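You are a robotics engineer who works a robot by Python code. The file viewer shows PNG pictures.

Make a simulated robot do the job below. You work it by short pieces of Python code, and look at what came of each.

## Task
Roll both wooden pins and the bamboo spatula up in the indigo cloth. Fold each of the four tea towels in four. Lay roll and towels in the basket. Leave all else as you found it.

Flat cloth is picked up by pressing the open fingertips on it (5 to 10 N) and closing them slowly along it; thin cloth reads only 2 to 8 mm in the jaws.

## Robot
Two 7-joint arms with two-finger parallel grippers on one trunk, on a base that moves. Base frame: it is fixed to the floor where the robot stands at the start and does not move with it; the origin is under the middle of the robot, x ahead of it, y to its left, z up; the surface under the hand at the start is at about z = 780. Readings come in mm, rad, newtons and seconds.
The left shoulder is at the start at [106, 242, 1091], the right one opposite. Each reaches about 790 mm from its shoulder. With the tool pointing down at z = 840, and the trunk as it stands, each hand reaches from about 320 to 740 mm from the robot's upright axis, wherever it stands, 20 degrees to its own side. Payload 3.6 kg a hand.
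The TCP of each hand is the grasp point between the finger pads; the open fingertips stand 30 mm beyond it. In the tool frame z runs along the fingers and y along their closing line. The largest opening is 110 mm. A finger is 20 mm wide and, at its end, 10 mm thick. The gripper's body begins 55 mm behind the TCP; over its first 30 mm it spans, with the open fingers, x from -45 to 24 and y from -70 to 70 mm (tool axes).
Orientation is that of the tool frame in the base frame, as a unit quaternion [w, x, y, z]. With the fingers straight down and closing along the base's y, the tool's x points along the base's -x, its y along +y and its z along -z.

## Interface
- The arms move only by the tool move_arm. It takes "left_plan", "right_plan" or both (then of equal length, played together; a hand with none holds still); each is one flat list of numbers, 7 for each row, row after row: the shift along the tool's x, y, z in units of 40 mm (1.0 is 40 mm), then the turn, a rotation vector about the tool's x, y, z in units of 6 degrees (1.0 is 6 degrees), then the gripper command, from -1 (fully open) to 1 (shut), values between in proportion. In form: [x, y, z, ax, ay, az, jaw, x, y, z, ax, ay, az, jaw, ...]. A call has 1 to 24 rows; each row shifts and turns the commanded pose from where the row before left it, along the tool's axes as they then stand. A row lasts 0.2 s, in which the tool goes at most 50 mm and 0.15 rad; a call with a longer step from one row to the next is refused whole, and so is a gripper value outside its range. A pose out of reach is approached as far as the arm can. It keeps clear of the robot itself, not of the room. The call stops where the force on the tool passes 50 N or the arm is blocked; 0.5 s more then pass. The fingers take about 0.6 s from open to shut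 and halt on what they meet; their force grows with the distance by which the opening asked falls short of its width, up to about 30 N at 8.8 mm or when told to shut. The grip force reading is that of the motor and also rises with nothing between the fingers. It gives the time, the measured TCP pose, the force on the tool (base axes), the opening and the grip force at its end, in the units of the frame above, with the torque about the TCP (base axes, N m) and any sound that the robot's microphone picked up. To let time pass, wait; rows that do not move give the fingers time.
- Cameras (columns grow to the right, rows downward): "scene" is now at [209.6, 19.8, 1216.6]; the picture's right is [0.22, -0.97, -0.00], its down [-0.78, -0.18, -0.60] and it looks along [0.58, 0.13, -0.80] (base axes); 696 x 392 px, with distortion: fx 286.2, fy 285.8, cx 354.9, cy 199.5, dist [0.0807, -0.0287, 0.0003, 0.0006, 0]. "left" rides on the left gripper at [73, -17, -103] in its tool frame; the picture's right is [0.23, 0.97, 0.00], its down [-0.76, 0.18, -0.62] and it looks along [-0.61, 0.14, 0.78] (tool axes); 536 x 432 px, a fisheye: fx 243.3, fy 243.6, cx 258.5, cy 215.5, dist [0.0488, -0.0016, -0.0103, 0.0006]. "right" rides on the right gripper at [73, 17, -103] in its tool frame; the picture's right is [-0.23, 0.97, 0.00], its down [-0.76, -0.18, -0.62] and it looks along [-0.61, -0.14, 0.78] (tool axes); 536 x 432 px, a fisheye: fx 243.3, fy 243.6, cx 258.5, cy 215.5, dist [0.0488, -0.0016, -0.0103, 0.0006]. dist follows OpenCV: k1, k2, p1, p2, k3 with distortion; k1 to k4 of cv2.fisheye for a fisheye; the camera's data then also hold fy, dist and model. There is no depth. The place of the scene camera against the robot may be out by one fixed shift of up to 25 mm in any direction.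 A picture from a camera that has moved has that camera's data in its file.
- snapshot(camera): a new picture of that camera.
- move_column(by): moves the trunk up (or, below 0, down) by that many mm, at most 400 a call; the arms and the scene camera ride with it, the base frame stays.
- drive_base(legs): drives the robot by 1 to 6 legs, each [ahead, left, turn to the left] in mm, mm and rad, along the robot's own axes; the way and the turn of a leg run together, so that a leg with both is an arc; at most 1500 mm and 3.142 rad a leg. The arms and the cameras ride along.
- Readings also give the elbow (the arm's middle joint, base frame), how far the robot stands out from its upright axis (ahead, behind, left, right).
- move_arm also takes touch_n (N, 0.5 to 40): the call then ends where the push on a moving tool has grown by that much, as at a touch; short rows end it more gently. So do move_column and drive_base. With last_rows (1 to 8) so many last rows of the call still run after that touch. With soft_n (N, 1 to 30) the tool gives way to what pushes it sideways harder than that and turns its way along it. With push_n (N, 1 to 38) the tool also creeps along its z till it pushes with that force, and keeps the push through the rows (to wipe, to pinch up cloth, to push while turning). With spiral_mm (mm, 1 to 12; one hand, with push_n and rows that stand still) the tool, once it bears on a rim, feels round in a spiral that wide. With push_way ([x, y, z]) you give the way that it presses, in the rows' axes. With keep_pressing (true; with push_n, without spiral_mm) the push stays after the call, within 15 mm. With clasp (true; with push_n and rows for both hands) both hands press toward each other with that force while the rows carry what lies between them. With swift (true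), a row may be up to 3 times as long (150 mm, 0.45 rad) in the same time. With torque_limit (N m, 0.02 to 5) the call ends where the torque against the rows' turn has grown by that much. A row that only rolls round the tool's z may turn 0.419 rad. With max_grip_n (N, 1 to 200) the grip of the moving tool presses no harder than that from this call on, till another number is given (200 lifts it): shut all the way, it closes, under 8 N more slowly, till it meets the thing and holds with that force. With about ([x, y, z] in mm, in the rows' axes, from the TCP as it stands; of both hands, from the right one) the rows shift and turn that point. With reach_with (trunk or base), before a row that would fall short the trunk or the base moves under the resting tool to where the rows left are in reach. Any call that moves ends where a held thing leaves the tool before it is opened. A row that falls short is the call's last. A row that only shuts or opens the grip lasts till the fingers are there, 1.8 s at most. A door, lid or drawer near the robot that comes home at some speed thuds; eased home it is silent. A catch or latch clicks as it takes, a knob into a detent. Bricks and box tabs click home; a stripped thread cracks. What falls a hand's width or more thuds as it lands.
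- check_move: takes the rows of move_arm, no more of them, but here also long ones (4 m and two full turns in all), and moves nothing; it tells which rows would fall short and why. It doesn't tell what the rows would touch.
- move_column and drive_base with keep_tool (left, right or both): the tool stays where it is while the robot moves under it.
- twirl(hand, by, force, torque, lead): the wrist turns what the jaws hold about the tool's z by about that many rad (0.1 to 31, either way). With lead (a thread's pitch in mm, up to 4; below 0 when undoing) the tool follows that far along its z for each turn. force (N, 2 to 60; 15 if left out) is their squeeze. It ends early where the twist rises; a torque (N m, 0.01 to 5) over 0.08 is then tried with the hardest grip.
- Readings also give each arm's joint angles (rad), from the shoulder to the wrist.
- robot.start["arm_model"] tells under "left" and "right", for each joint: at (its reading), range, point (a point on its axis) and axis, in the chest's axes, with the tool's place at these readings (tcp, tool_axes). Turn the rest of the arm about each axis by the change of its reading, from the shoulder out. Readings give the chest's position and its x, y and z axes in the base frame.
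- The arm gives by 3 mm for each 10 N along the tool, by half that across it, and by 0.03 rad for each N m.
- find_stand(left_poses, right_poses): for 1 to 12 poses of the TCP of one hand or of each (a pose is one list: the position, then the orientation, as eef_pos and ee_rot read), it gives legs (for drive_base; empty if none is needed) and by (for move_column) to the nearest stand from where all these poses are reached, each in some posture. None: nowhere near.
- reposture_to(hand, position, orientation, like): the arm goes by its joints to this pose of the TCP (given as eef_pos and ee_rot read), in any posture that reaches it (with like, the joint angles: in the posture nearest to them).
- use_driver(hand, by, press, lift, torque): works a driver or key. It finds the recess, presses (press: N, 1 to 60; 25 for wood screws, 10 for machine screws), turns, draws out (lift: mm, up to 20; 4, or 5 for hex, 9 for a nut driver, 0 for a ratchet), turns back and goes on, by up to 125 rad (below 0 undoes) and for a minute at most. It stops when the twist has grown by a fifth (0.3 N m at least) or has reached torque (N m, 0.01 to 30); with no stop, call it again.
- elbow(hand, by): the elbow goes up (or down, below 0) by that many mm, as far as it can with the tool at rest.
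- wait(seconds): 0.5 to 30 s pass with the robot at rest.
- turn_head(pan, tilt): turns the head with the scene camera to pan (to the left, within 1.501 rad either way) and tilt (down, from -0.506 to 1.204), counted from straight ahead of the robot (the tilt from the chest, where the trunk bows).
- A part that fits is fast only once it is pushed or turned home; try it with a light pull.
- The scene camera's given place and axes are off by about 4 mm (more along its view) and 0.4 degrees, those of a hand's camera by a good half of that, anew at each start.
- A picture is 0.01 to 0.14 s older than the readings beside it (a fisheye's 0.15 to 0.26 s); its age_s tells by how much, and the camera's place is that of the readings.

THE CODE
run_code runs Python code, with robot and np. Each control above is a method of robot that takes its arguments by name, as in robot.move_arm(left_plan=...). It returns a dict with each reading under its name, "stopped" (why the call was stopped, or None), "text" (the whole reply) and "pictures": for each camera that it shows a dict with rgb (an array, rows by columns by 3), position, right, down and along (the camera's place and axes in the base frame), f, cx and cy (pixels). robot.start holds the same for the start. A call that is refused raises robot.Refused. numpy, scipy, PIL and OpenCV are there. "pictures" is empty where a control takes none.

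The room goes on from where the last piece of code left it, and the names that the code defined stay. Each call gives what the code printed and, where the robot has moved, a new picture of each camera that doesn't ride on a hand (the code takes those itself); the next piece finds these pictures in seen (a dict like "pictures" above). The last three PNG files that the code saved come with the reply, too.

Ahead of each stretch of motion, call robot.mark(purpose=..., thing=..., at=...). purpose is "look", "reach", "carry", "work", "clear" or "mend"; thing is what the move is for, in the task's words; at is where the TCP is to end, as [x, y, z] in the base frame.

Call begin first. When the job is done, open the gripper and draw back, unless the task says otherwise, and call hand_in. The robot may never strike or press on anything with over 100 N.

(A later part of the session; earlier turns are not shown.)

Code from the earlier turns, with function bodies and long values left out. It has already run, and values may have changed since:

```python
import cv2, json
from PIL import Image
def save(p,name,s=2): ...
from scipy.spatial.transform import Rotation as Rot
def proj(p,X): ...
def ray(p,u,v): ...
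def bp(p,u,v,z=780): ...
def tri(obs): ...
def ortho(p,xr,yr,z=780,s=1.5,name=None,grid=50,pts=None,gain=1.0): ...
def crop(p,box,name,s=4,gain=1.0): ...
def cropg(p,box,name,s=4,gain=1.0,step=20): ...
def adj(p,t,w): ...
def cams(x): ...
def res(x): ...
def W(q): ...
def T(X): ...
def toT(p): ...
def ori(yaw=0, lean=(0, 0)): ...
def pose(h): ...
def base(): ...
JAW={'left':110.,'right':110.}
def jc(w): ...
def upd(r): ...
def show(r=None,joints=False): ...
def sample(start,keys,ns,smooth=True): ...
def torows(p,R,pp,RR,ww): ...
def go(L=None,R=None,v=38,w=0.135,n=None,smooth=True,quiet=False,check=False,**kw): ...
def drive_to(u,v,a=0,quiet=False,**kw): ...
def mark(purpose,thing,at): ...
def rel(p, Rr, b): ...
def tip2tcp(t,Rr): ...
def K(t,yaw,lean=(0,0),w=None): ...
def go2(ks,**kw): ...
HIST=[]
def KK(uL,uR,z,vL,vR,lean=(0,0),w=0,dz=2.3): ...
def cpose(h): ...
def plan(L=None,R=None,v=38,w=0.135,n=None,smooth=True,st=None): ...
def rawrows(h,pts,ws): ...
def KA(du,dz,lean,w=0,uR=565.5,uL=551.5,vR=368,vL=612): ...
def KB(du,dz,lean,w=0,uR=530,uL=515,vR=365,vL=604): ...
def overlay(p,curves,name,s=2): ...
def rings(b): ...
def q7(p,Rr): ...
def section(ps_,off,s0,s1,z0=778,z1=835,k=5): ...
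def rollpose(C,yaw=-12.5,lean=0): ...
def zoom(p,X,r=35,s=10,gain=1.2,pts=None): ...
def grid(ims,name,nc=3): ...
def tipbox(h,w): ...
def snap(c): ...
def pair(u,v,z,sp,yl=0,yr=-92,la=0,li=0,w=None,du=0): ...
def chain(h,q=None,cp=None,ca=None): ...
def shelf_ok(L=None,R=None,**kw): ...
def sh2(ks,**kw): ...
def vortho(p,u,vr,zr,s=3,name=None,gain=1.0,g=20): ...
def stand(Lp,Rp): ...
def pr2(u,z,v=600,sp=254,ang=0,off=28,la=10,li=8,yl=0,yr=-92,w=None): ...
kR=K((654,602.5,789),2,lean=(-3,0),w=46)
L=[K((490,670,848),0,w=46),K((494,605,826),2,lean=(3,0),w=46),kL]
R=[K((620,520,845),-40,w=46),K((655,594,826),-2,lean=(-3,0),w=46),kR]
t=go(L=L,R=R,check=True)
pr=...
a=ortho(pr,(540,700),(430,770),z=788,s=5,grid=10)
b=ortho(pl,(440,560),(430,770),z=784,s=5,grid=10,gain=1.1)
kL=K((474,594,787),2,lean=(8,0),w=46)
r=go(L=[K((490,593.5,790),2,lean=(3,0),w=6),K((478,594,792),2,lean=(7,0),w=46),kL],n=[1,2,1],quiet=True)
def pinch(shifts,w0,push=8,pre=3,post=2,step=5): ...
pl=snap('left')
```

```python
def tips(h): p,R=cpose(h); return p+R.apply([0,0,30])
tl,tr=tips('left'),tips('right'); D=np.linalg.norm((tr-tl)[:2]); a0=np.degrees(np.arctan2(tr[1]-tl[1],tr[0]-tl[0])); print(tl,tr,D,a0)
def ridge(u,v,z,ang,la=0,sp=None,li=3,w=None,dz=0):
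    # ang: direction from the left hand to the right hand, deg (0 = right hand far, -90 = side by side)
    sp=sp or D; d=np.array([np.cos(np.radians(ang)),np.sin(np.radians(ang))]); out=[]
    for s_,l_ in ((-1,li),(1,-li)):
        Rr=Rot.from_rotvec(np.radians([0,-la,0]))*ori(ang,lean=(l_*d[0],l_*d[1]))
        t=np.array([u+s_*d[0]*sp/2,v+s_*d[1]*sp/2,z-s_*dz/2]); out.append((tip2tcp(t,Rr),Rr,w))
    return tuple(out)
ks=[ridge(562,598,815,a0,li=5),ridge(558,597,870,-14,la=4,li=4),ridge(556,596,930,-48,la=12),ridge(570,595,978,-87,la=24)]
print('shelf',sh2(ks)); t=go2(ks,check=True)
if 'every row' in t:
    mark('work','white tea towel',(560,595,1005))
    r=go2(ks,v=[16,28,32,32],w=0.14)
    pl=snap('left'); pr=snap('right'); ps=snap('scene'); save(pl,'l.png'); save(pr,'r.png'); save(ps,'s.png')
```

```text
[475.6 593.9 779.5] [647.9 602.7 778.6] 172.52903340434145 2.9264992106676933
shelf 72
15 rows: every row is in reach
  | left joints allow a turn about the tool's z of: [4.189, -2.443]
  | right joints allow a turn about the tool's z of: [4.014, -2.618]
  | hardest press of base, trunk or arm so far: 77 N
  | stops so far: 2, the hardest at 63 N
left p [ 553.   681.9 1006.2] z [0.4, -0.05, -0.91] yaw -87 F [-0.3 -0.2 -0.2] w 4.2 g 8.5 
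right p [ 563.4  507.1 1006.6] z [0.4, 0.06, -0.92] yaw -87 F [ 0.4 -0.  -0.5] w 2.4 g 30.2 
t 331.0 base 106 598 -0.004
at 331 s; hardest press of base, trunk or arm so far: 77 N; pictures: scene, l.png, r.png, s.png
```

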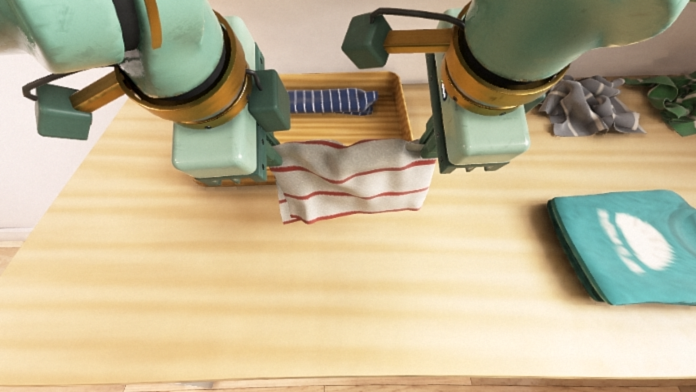

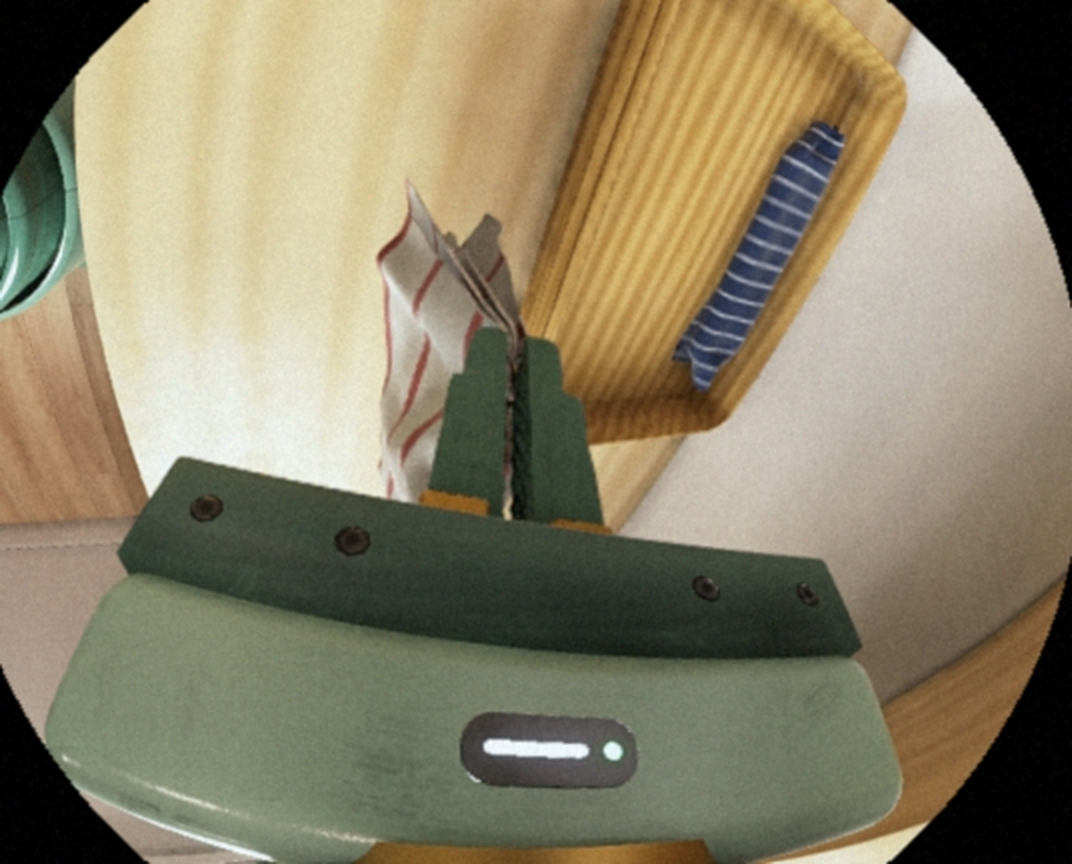

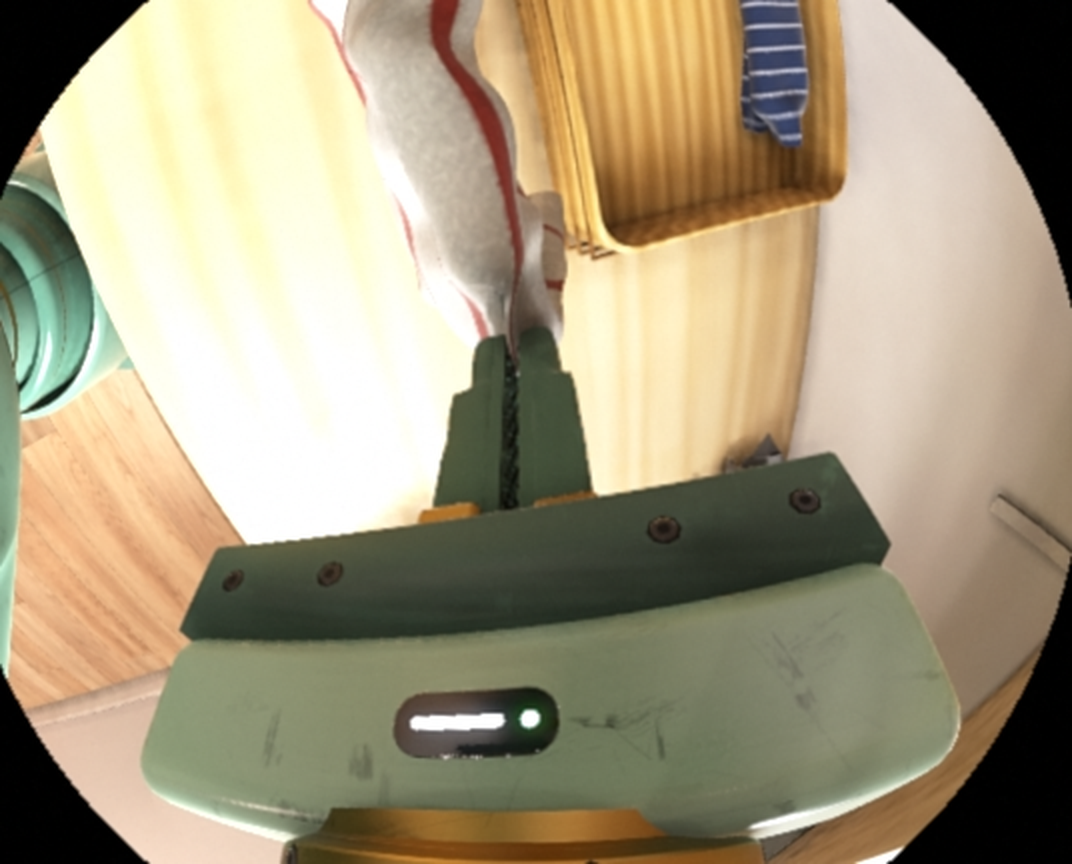

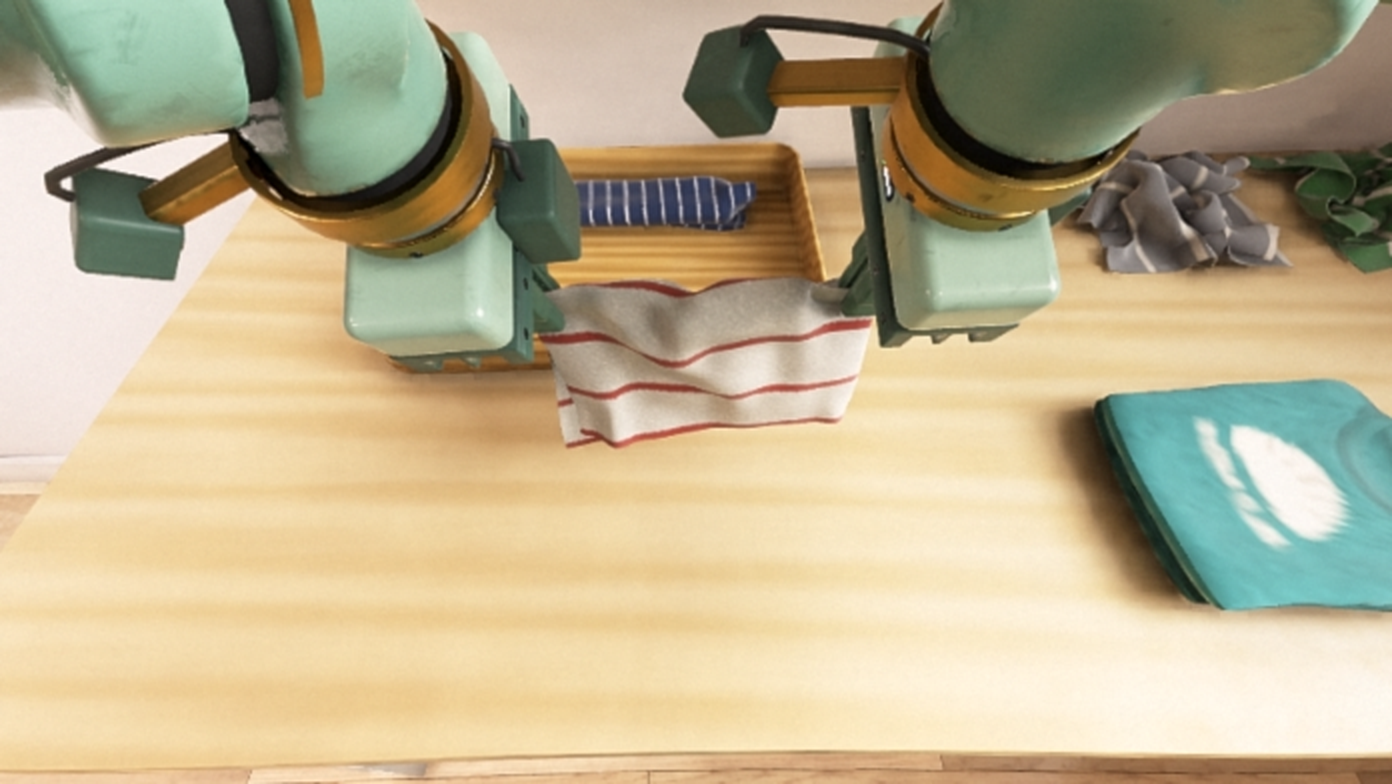

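```python
vc=603
ks=[ridge(700,vc-2,982,-87,la=34,sp=181),ridge(810,vc+2,962,-87,la=38,sp=182),ridge(895,vc+5,932,-87,la=40,sp=182)]
ks2=[ridge(862,vc+3,910,-87,la=37,sp=182),ridge(812,vc+1,866,-87,la=28,sp=182),ridge(770,vc-1,824,-87,la=17,sp=182),ridge(745,vc-2,799,-87,la=8,sp=182)]
print('shelf',sh2(ks+ks2)); t=go2(ks+ks2,check=True)
if 'every row' in t:
    mark('carry','white tea towel',(741,601,829))
    r=go2(ks,v=[38,36,28]); print([np.round(chain(h)[0][3:6]).tolist() for h in ('left','right')])
    pl=snap('left'); pr=snap('right'); ps=snap('scene'); save(pl,'l.png'); cropg(ps,(180,30,460,200),'a.png',s=6)
```

```text
shelf 24
18 rows: every row is in reach
  | left joints allow a turn about the tool's z of: [2.618, -4.014]
  | right joints allow a turn about the tool's z of: [4.363, -1.92]
  | hardest press of base, trunk or arm so far: 77 N
  | stops so far: 2, the hardest at 63 N
left p [871.8 700.1 955.9] z [0.65, -0.05, -0.76] yaw -86 F [ 0.1 -1.3 -0.2] w 4.2 g 8.7 
right p [881.4 515.8 955.3] z [0.64, 0.05, -0.77] yaw -86 F [0.6 0.7 0. ] w 2.4 g 29.6 
t 335.3 base 106 598 -0.004
[[[522.0, 880.0, 1042.0], [608.0, 838.0, 1054.0], [748.0, 710.0, 1102.0]], [[526.0, 335.0, 1110.0], [614.0, 376.0, 1110.0], [759.0, 507.0, 1101.0]]]
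at 336 s; hardest press of base, trunk or arm so far: 77 N; pictures: scene, l.png, a.png
```

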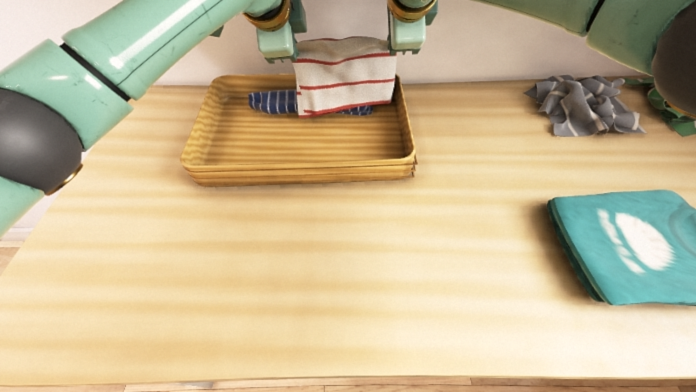

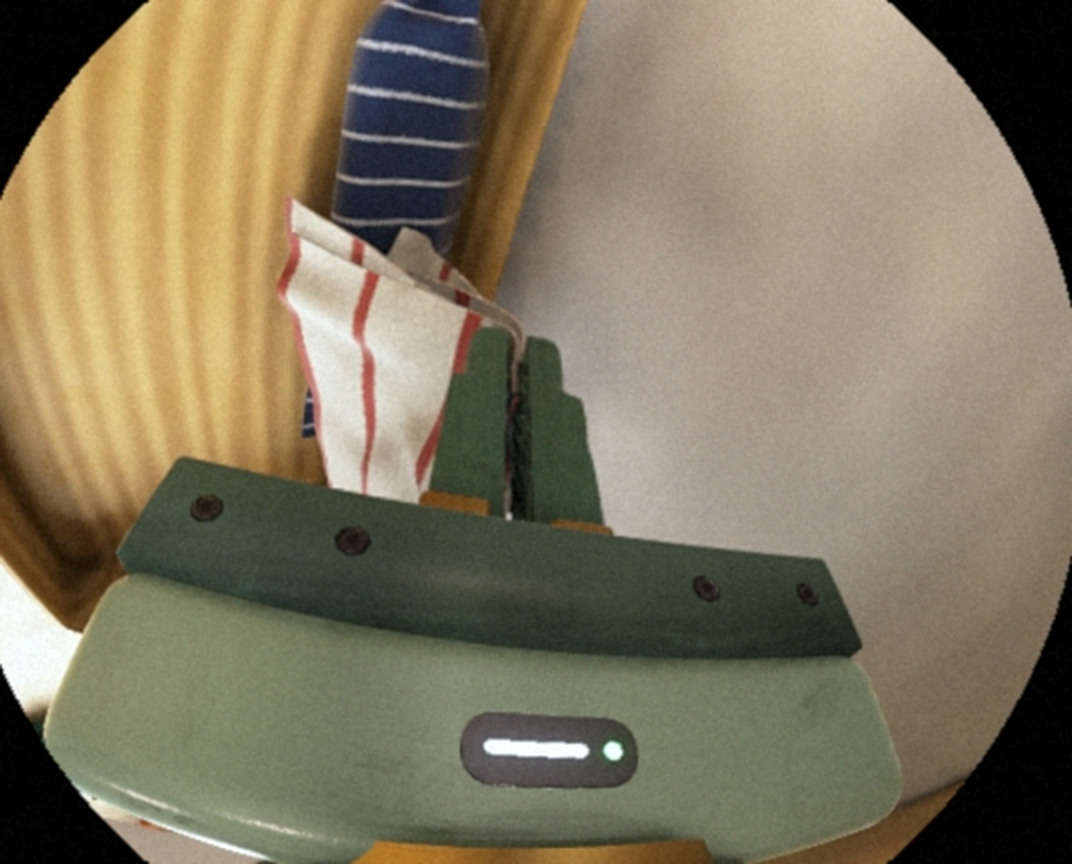

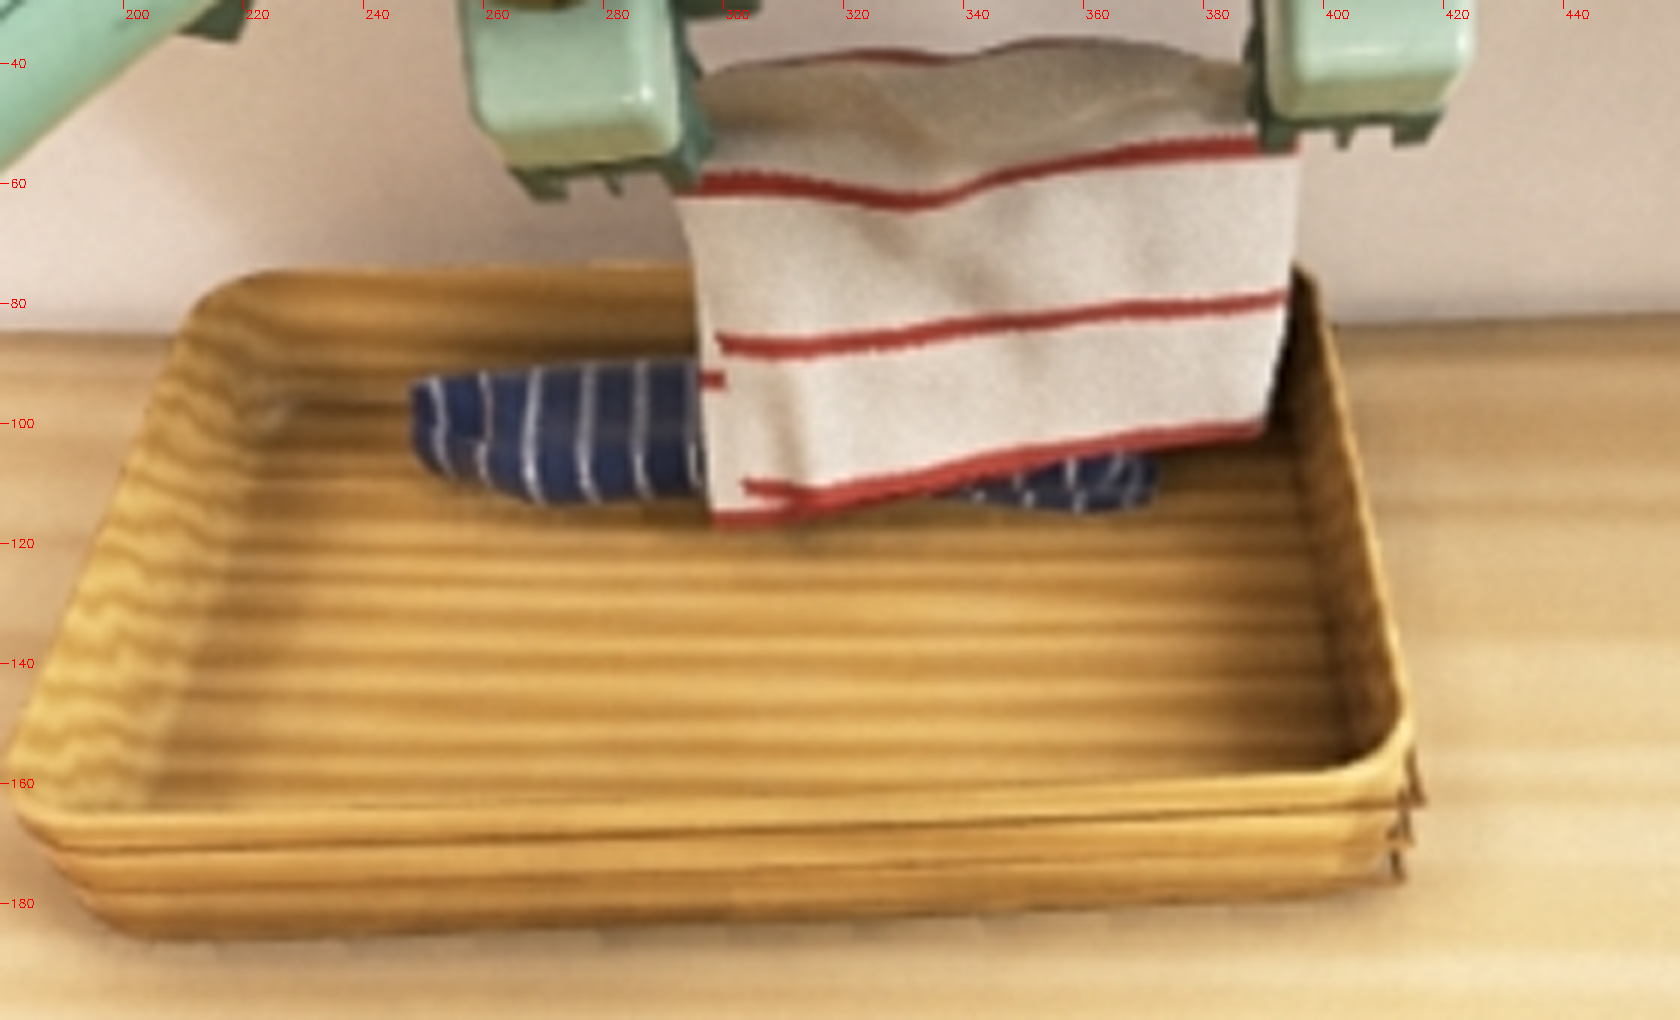

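```python
def bpv(p,x,y,v):
    d=ray(p,x,y); o=p['position']; return o+d*(v-o[1])/d[1]
for nm,(x,y) in dict(near_in=(144.5,98),near_out=(147,116),mid=(180,120),far=(202,114),far2=(193,127),top=(255,160)).items(): print(nm,[bpv(pl,x,y,v).round().tolist() for v in (690,700,710)])
print(tri([(pl,144.5,98),(ps,298,116.5)]),tri([(pl,147,116),(ps,303.5,110.5)]))
print(tri([(pl,178,121),(ps,296,92.5)]))
cropg(pl,(120,80,290,200),'a.png',s=8,gain=1.3,step=10)
```

```text
near_in [[877.0, 690.0, 759.0], [867.0, 700.0, 788.0], [858.0, 710.0, 817.0]]
near_out [[864.0, 690.0, 810.0], [856.0, 700.0, 833.0], [848.0, 710.0, 857.0]]
mid [[891.0, 690.0, 825.0], [880.0, 700.0, 847.0], [869.0, 710.0, 869.0]]
far [[920.0, 690.0, 814.0], [906.0, 700.0, 837.0], [892.0, 710.0, 860.0]]
far2 [[896.0, 690.0, 842.0], [885.0, 700.0, 862.0], [873.0, 710.0, 881.0]]
top [[919.0, 690.0, 904.0], [905.0, 700.0, 917.0], [891.0, 710.0, 930.0]]
(array([859.5, 709.4, 804.8]), [3.978577225505644, 3.978577225505881]) (array([859.1, 696.4, 819.6]), [2.3769039565464336, 2.3769039565466987])
(array([870.9, 706.8, 856. ]), [3.6549190318191322, 3.6549190318190687])
at 336 s; hardest press of base, trunk or arm so far: 77 N; pictures: a.png
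```

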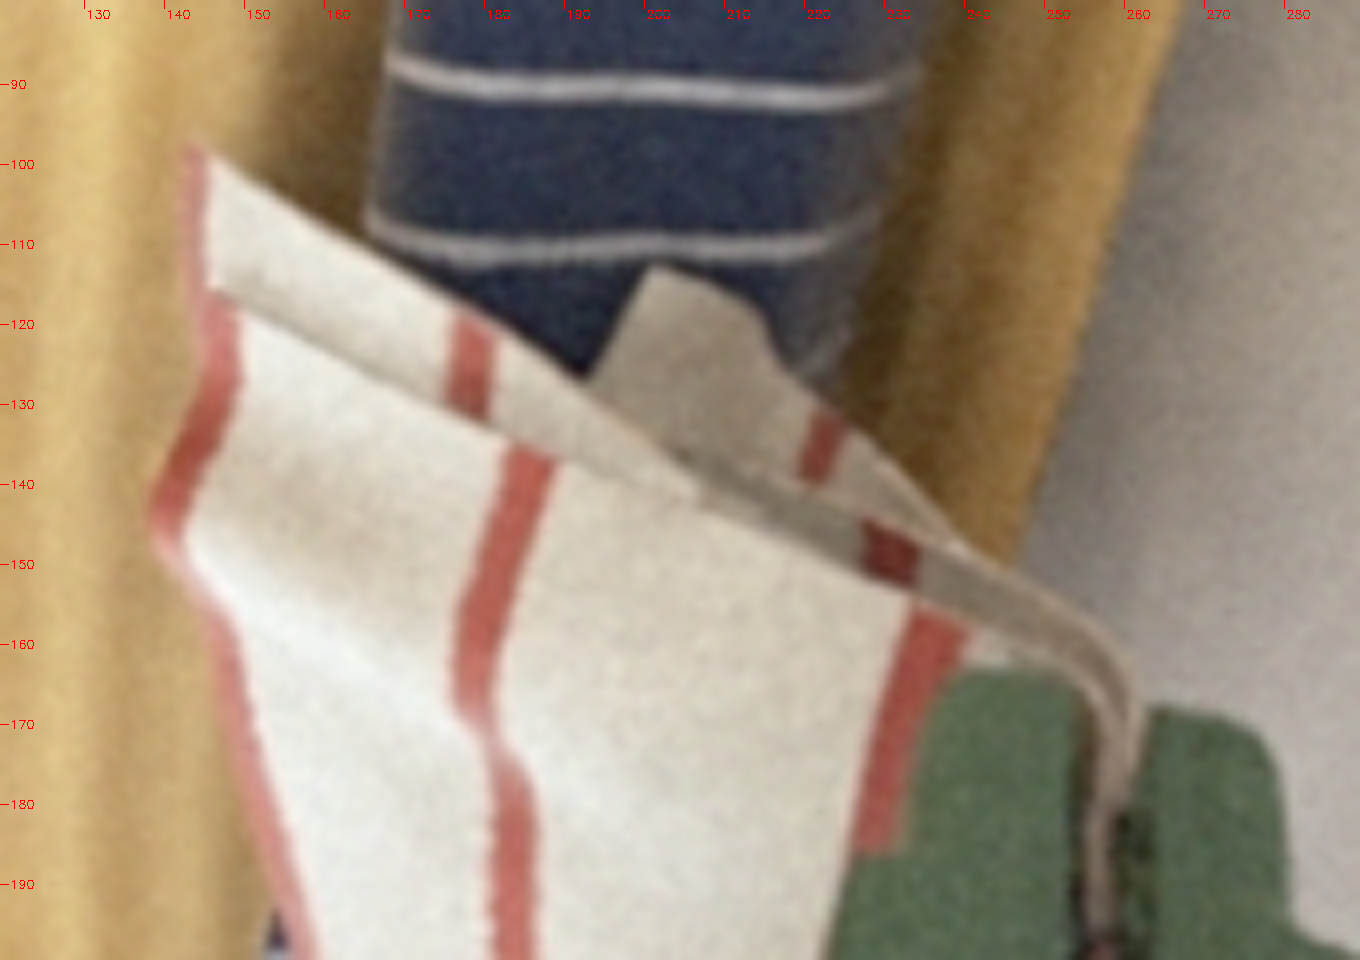

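```python
mark('mend','white tea towel',(650,601,980))
ks=[ridge(810,vc+2,968,-87,la=38,sp=181),ridge(690,vc-2,984,-87,la=34,sp=180),ridge(610,vc-5,975,-87,la=27,sp=180),ridge(585,vc-6,948,-87,la=24,sp=180)]
print('shelf',sh2(ks))
r=go2(ks,v=[38,38,32,22],quiet=True)
r=drive_to(168,598,0)
ks=[ridge(722,vc-3,936,-87,la=25,sp=180),ridge(782,vc,892,-87,la=18,sp=180),ridge(820,vc+2,838,-87,la=9,sp=180),ridge(838,vc+3,801,-87,la=3,sp=180)]
print('shelf',sh2(ks)); t=go2(ks,check=True)
```

```text
shelf 18
  | hardest press of base, trunk or arm so far: 77 N
  | stops so far: 2, the hardest at 63 N
left p [629.2 691.9 974.9] z [0.41, -0.06, -0.91] yaw -87 F [-0.1 -0.4 -0.3] w 4.2 g 8.5 
right p [639.6 508.  974.5] z [0.4, 0.06, -0.91] yaw -87 F [ 0.   0.6 -0.5] w 2.4 g 29.7 
t 340.3 base 168 598 0.003
shelf 35
10 rows: every row is in reach
at 340 s; hardest press of base, trunk or arm so far: 77 N; pictures: scene
```

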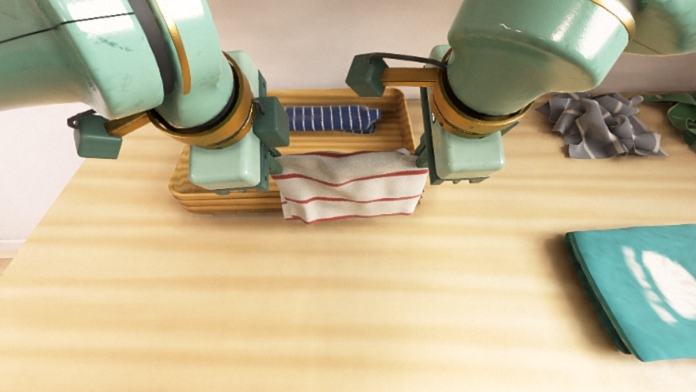

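```python
ks=[ridge(675,vc-5,932,-87,la=24,sp=180),ridge(730,vc-3,920,-87,la=23,sp=180),ridge(784,vc,884,-87,la=17,sp=180),ridge(820,vc+2,836,-87,la=9,sp=180),ridge(838,vc+3,803,-87,la=3,sp=180)]
mark('carry','white tea towel',(836,606,833))
r=go2(ks,v=[24,28,28,24,16])
pl=snap('left'); pr=snap('right'); ps=snap('scene'); save(pl,'l.png'); save(pr,'r.png'); cropg(ps,(200,70,460,220),'a.png',s=6)
```

```text
| left joints allow a turn about the tool's z of: [2.793, -3.316]
  | right joints allow a turn about the tool's z of: [4.538, -1.571]
  | hardest press of base, trunk or arm so far: 77 N
  | stops so far: 2, the hardest at 63 N
left p [831.9 697.3 833.5] z [0.05, -0.05, -1.0] yaw -87 F [-0.3 -0.5  0.3] w 4.2 g 8.7 
right p [841.  514.  833.3] z [0.05, 0.05, -1.0] yaw -87 F [-0.3  0.8  0.5] w 2.4 g 29.7 
t 343.7 base 168 598 0.003
at 344 s; hardest press of base, trunk or arm so far: 77 N; pictures: scene, l.png, r.png, a.png
```

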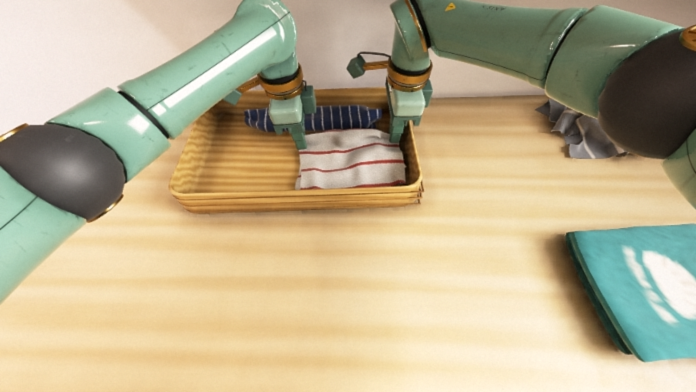

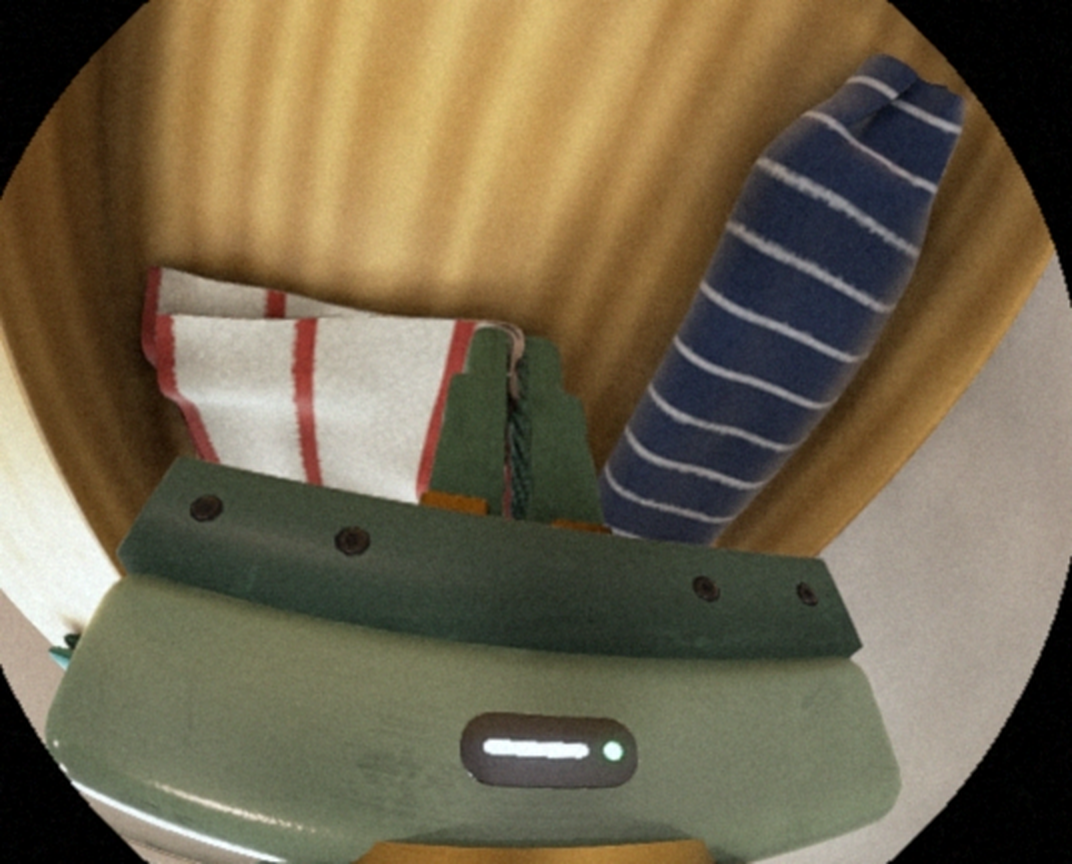

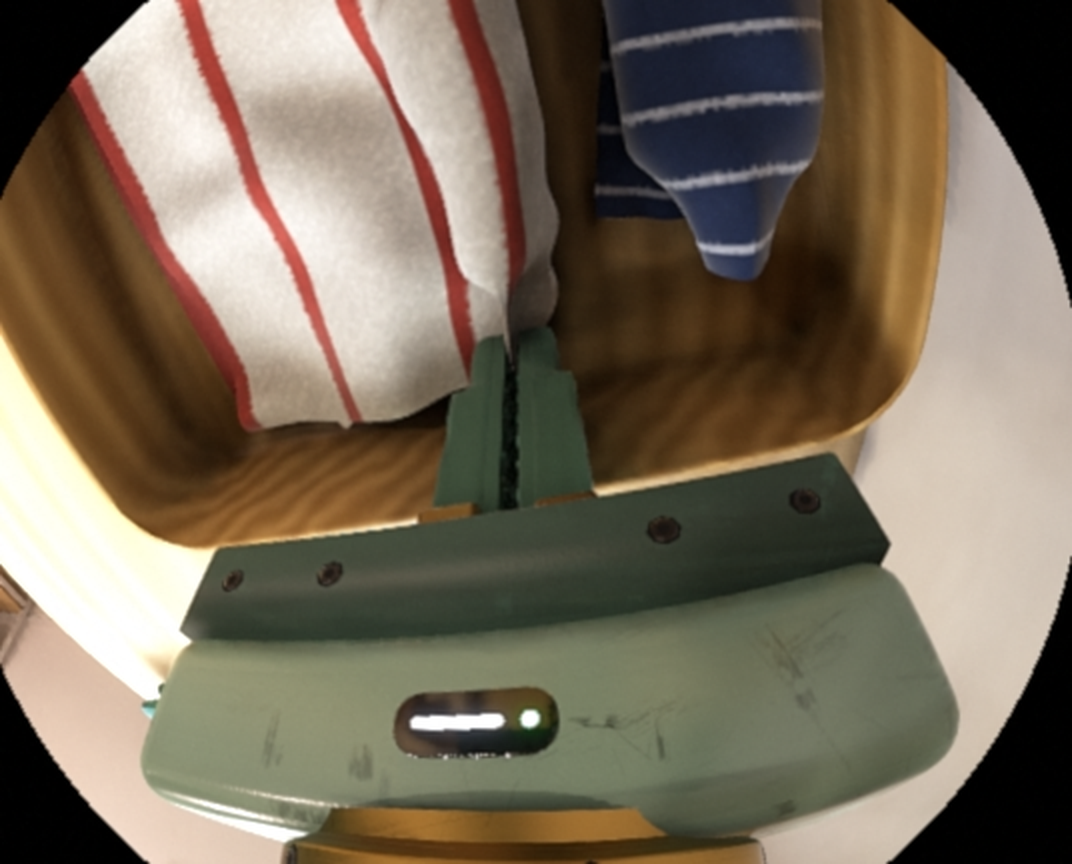

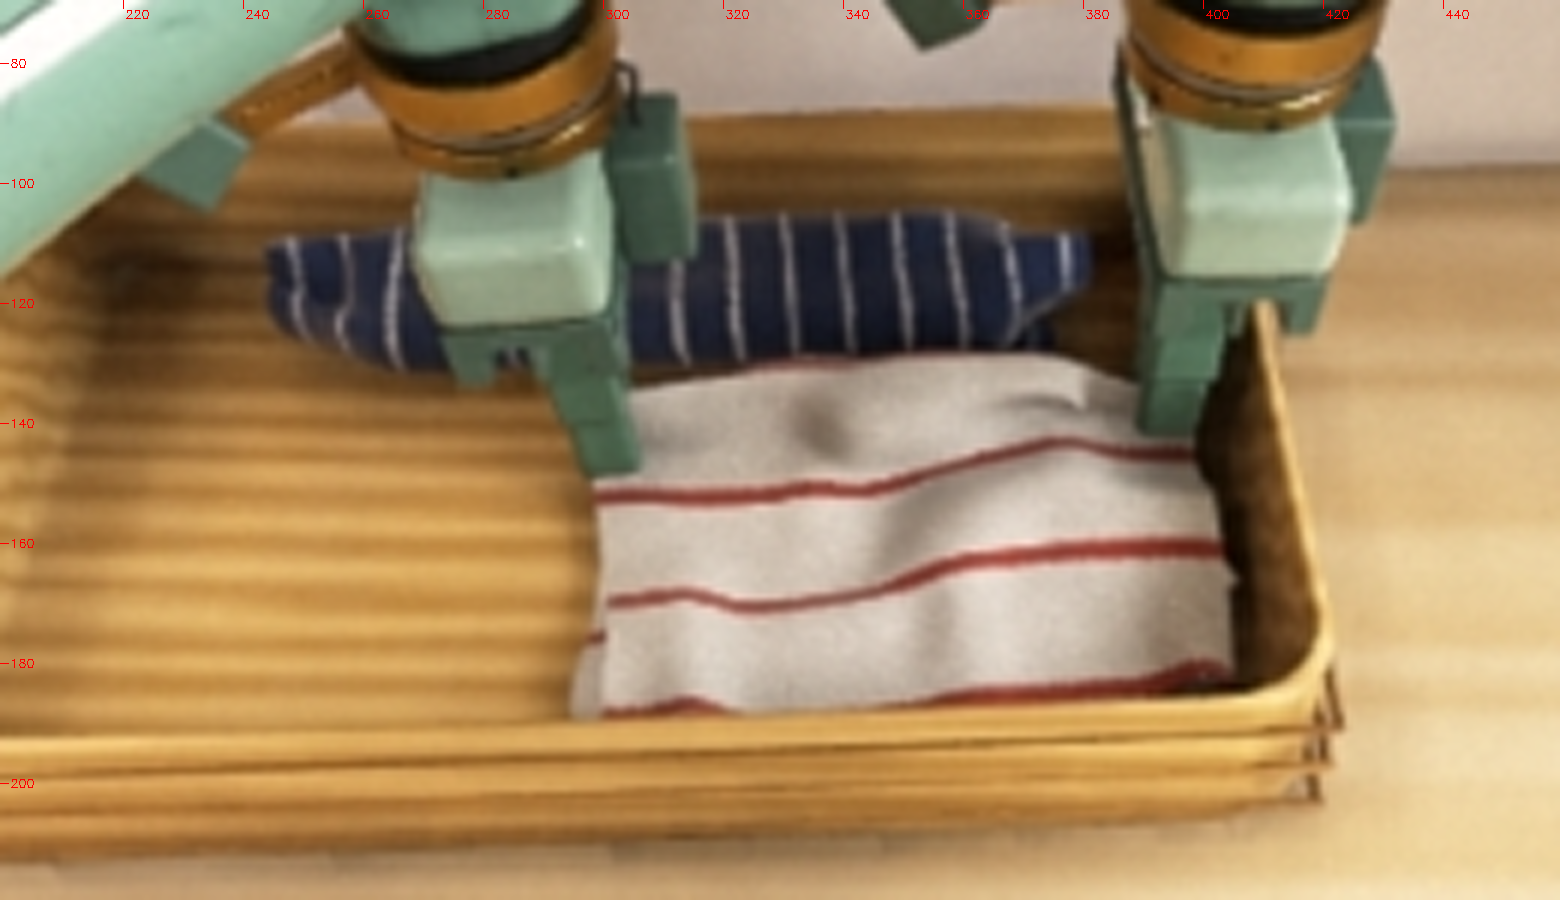

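```python
mark('clear','white tea towel',(815,606,910))
ks=[ridge(838,vc+3,803,-87,la=3,sp=180,w=22),ridge(848,vc+3,822,-87,la=5,sp=184,w=24),ridge(848,vc+3,848,-87,la=9,sp=190,w=30),ridge(822,vc+3,880,-88,la=12,sp=205,w=36)]
r=go2(ks,v=[10,12,26,36],n=[1,2,1,1])
pl=snap('left'); pr=snap('right'); ps=snap('scene'); save(pl,'l.png'); save(pr,'r.png'); cropg(ps,(200,70,460,220),'a.png',s=6)
```

```text
| left joints allow a turn about the tool's z of: [2.967, -3.142]
  | right joints allow a turn about the tool's z of: [4.538, -1.92]
  | hardest press of base, trunk or arm so far: 77 N
  | stops so far: 2, the hardest at 63 N
left p [811.8 711.5 908.5] z [0.22, -0.05, -0.97] yaw -87 F [ 0.1  0.6 -0.1] w 36.2 g 0.1 
right p [819.6 502.3 909. ] z [0.21, 0.05, -0.98] yaw -88 F [-0.1  0.  -0.2] w 35.6 g 0.0 
t 345.5 base 168 598 0.003
at 345 s; hardest press of base, trunk or arm so far: 77 N; pictures: scene, l.png, r.png, a.png
```

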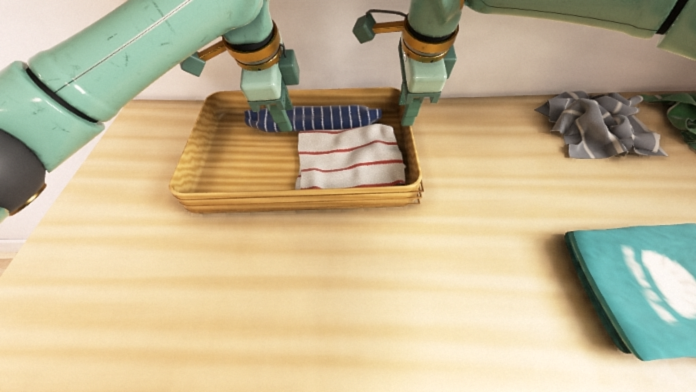

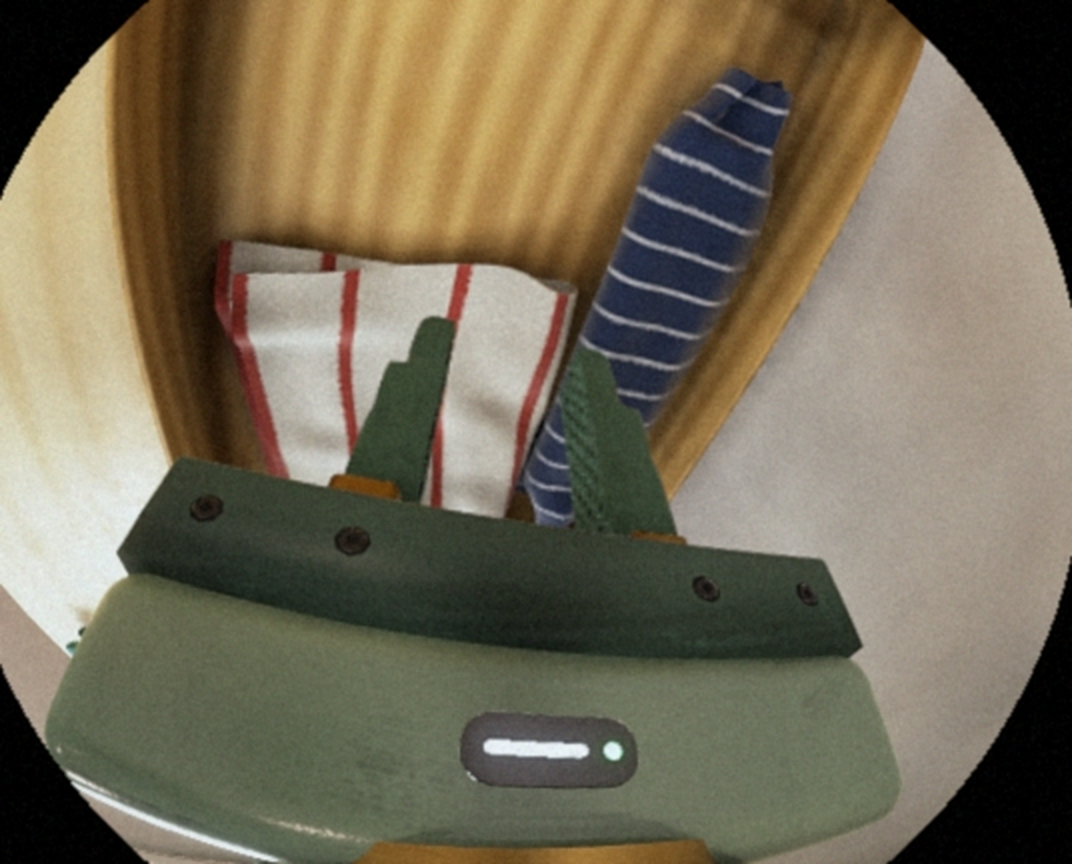

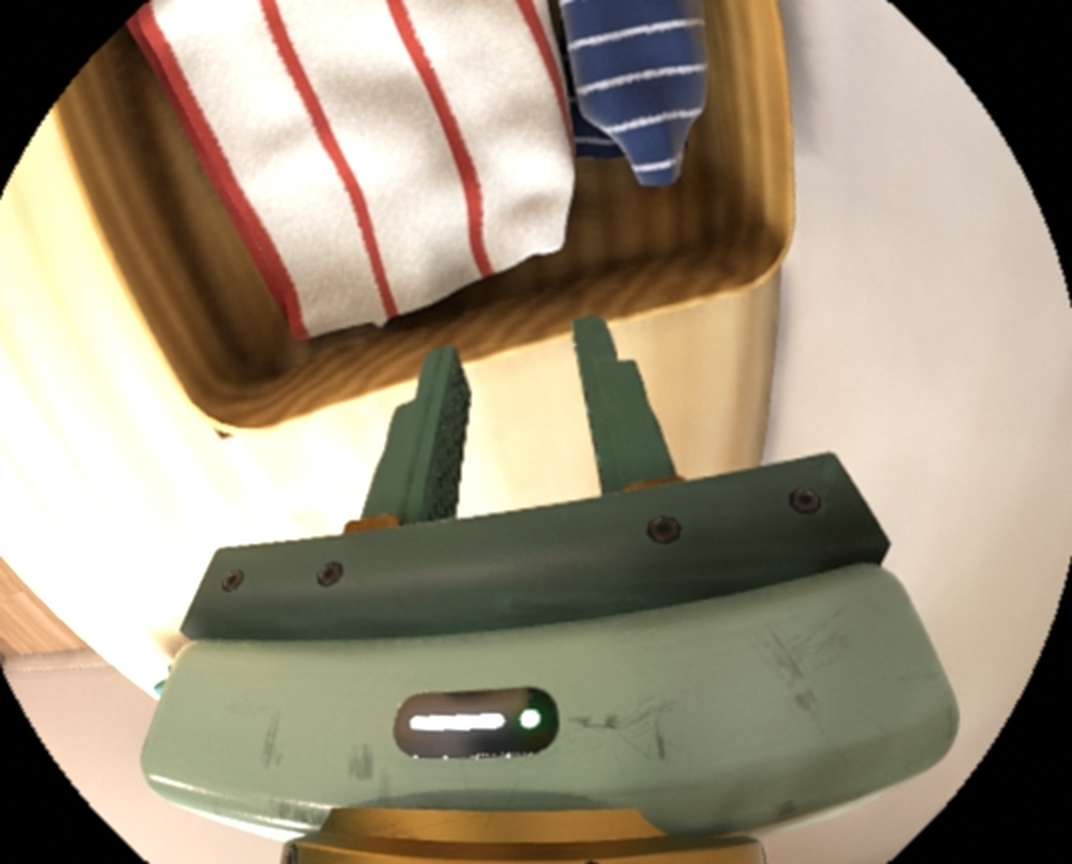

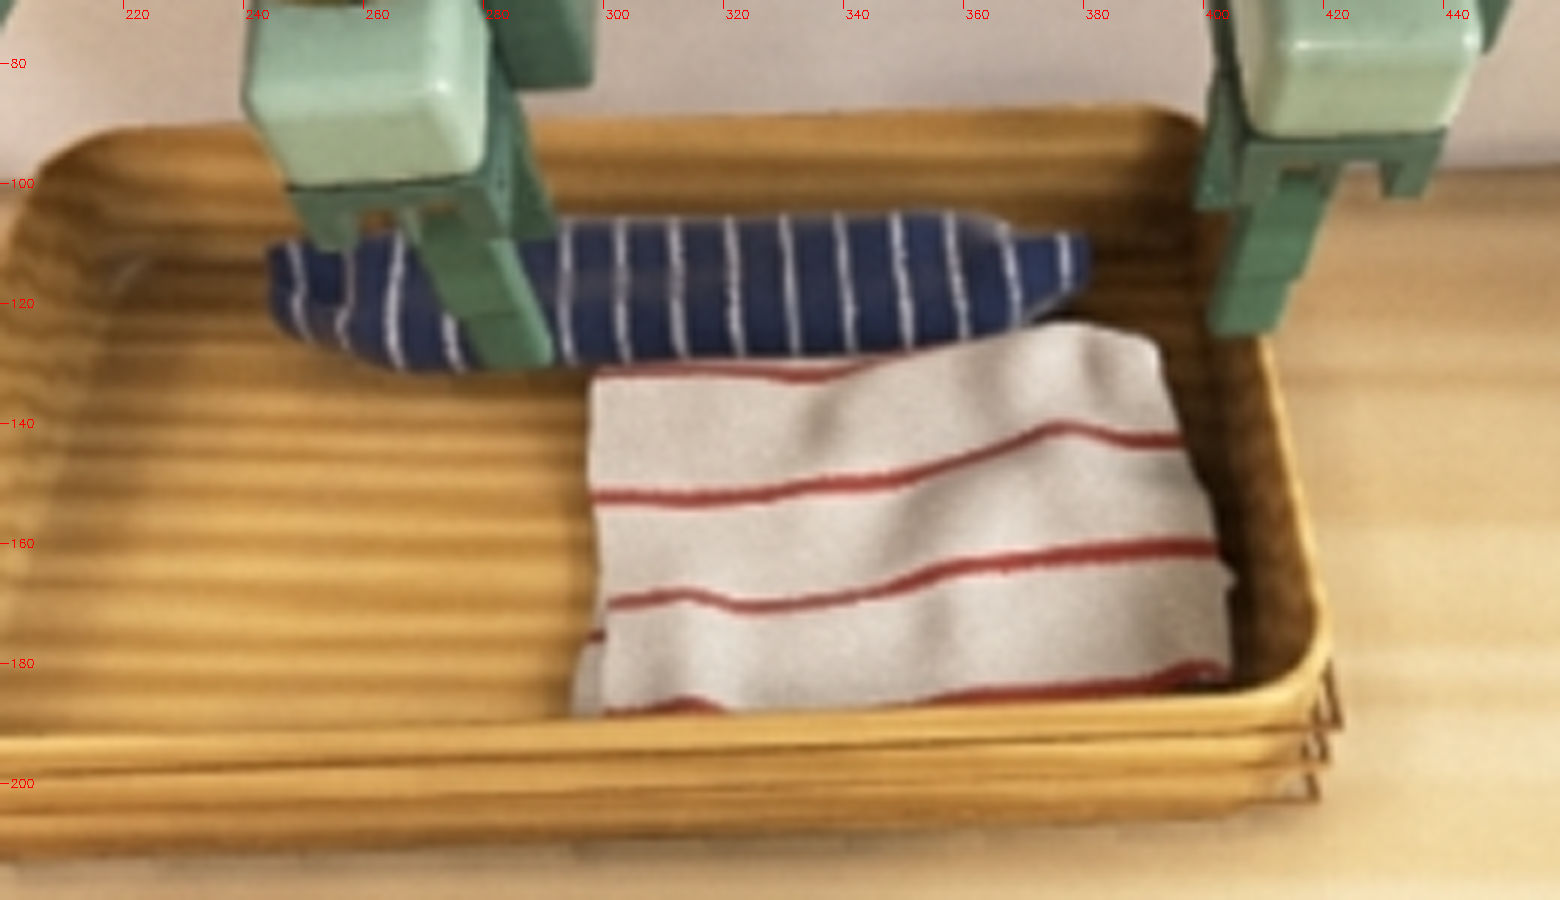

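```python
def sect2(ps_,P0,P1,z0=780,z1=830,k=5,chn=1,inv=True):
    P0=np.array(P0,float);P1=np.array(P1,float); Ln=np.linalg.norm(P1-P0); ss=np.arange(0,Ln,1/k); zs=np.arange(z1,z0,-1/k); SS,ZZ=np.meshgrid(ss,zs)
    P=np.dstack([P0[0]+SS*(P1-P0)[0]/Ln,P0[1]+SS*(P1-P0)[1]/Ln,ZZ]); ch=[]
    for p in ps_:
        uv=proj(p,P).astype(np.float32); g=cv2.remap(p['rgb'][...,chn],uv[...,0],uv[...,1],cv2.INTER_CUBIC).astype(float)
        g=np.clip((g-np.percentile(g,2))/(np.percentile(g,98)-np.percentile(g,2)),0,1); ch.append(1-g if inv else g)
    while len(ch)<3: ch.append(0*ch[0])
    im=(np.stack(ch,-1)*255).astype(np.uint8).copy()
    for z in range(z0,z1,10): cv2.line(im,(0,int((z1-z)*k)),(im.shape[1],int((z1-z)*k)),(90,90,160),1); cv2.putText(im,str(z),(0,int((z1-z)*k)),0,0.4,(255,255,255),1)
    return im
Image.fromarray(np.vstack([sect2([pr,ps],(700,v),(890,v)) for v in (520,545,570,595)]+[sect2([pl,ps],(700,v),(890,v)) for v in (660,690)])).save('a.png')
a=ortho(pr,(690,900),(480,620),z=795,s=5,grid=20); b=ortho(pl,(690,900),(600,740),z=792,s=5,grid=20,gain=1.3); Image.fromarray(np.hstack([b,a])).save('b.png')
pl0=[h[2] for h in HIST if h[0]=='left'][-2]; grid([zoom(pl0,(770,700,790),90,5,1.4),zoom(pl,(790,700,790),90,5,1.4)],'c.png',nc=2)
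```

```text
at 345 s; hardest press of base, trunk or arm so far: 77 N; pictures: a.png, b.png, c.png
```

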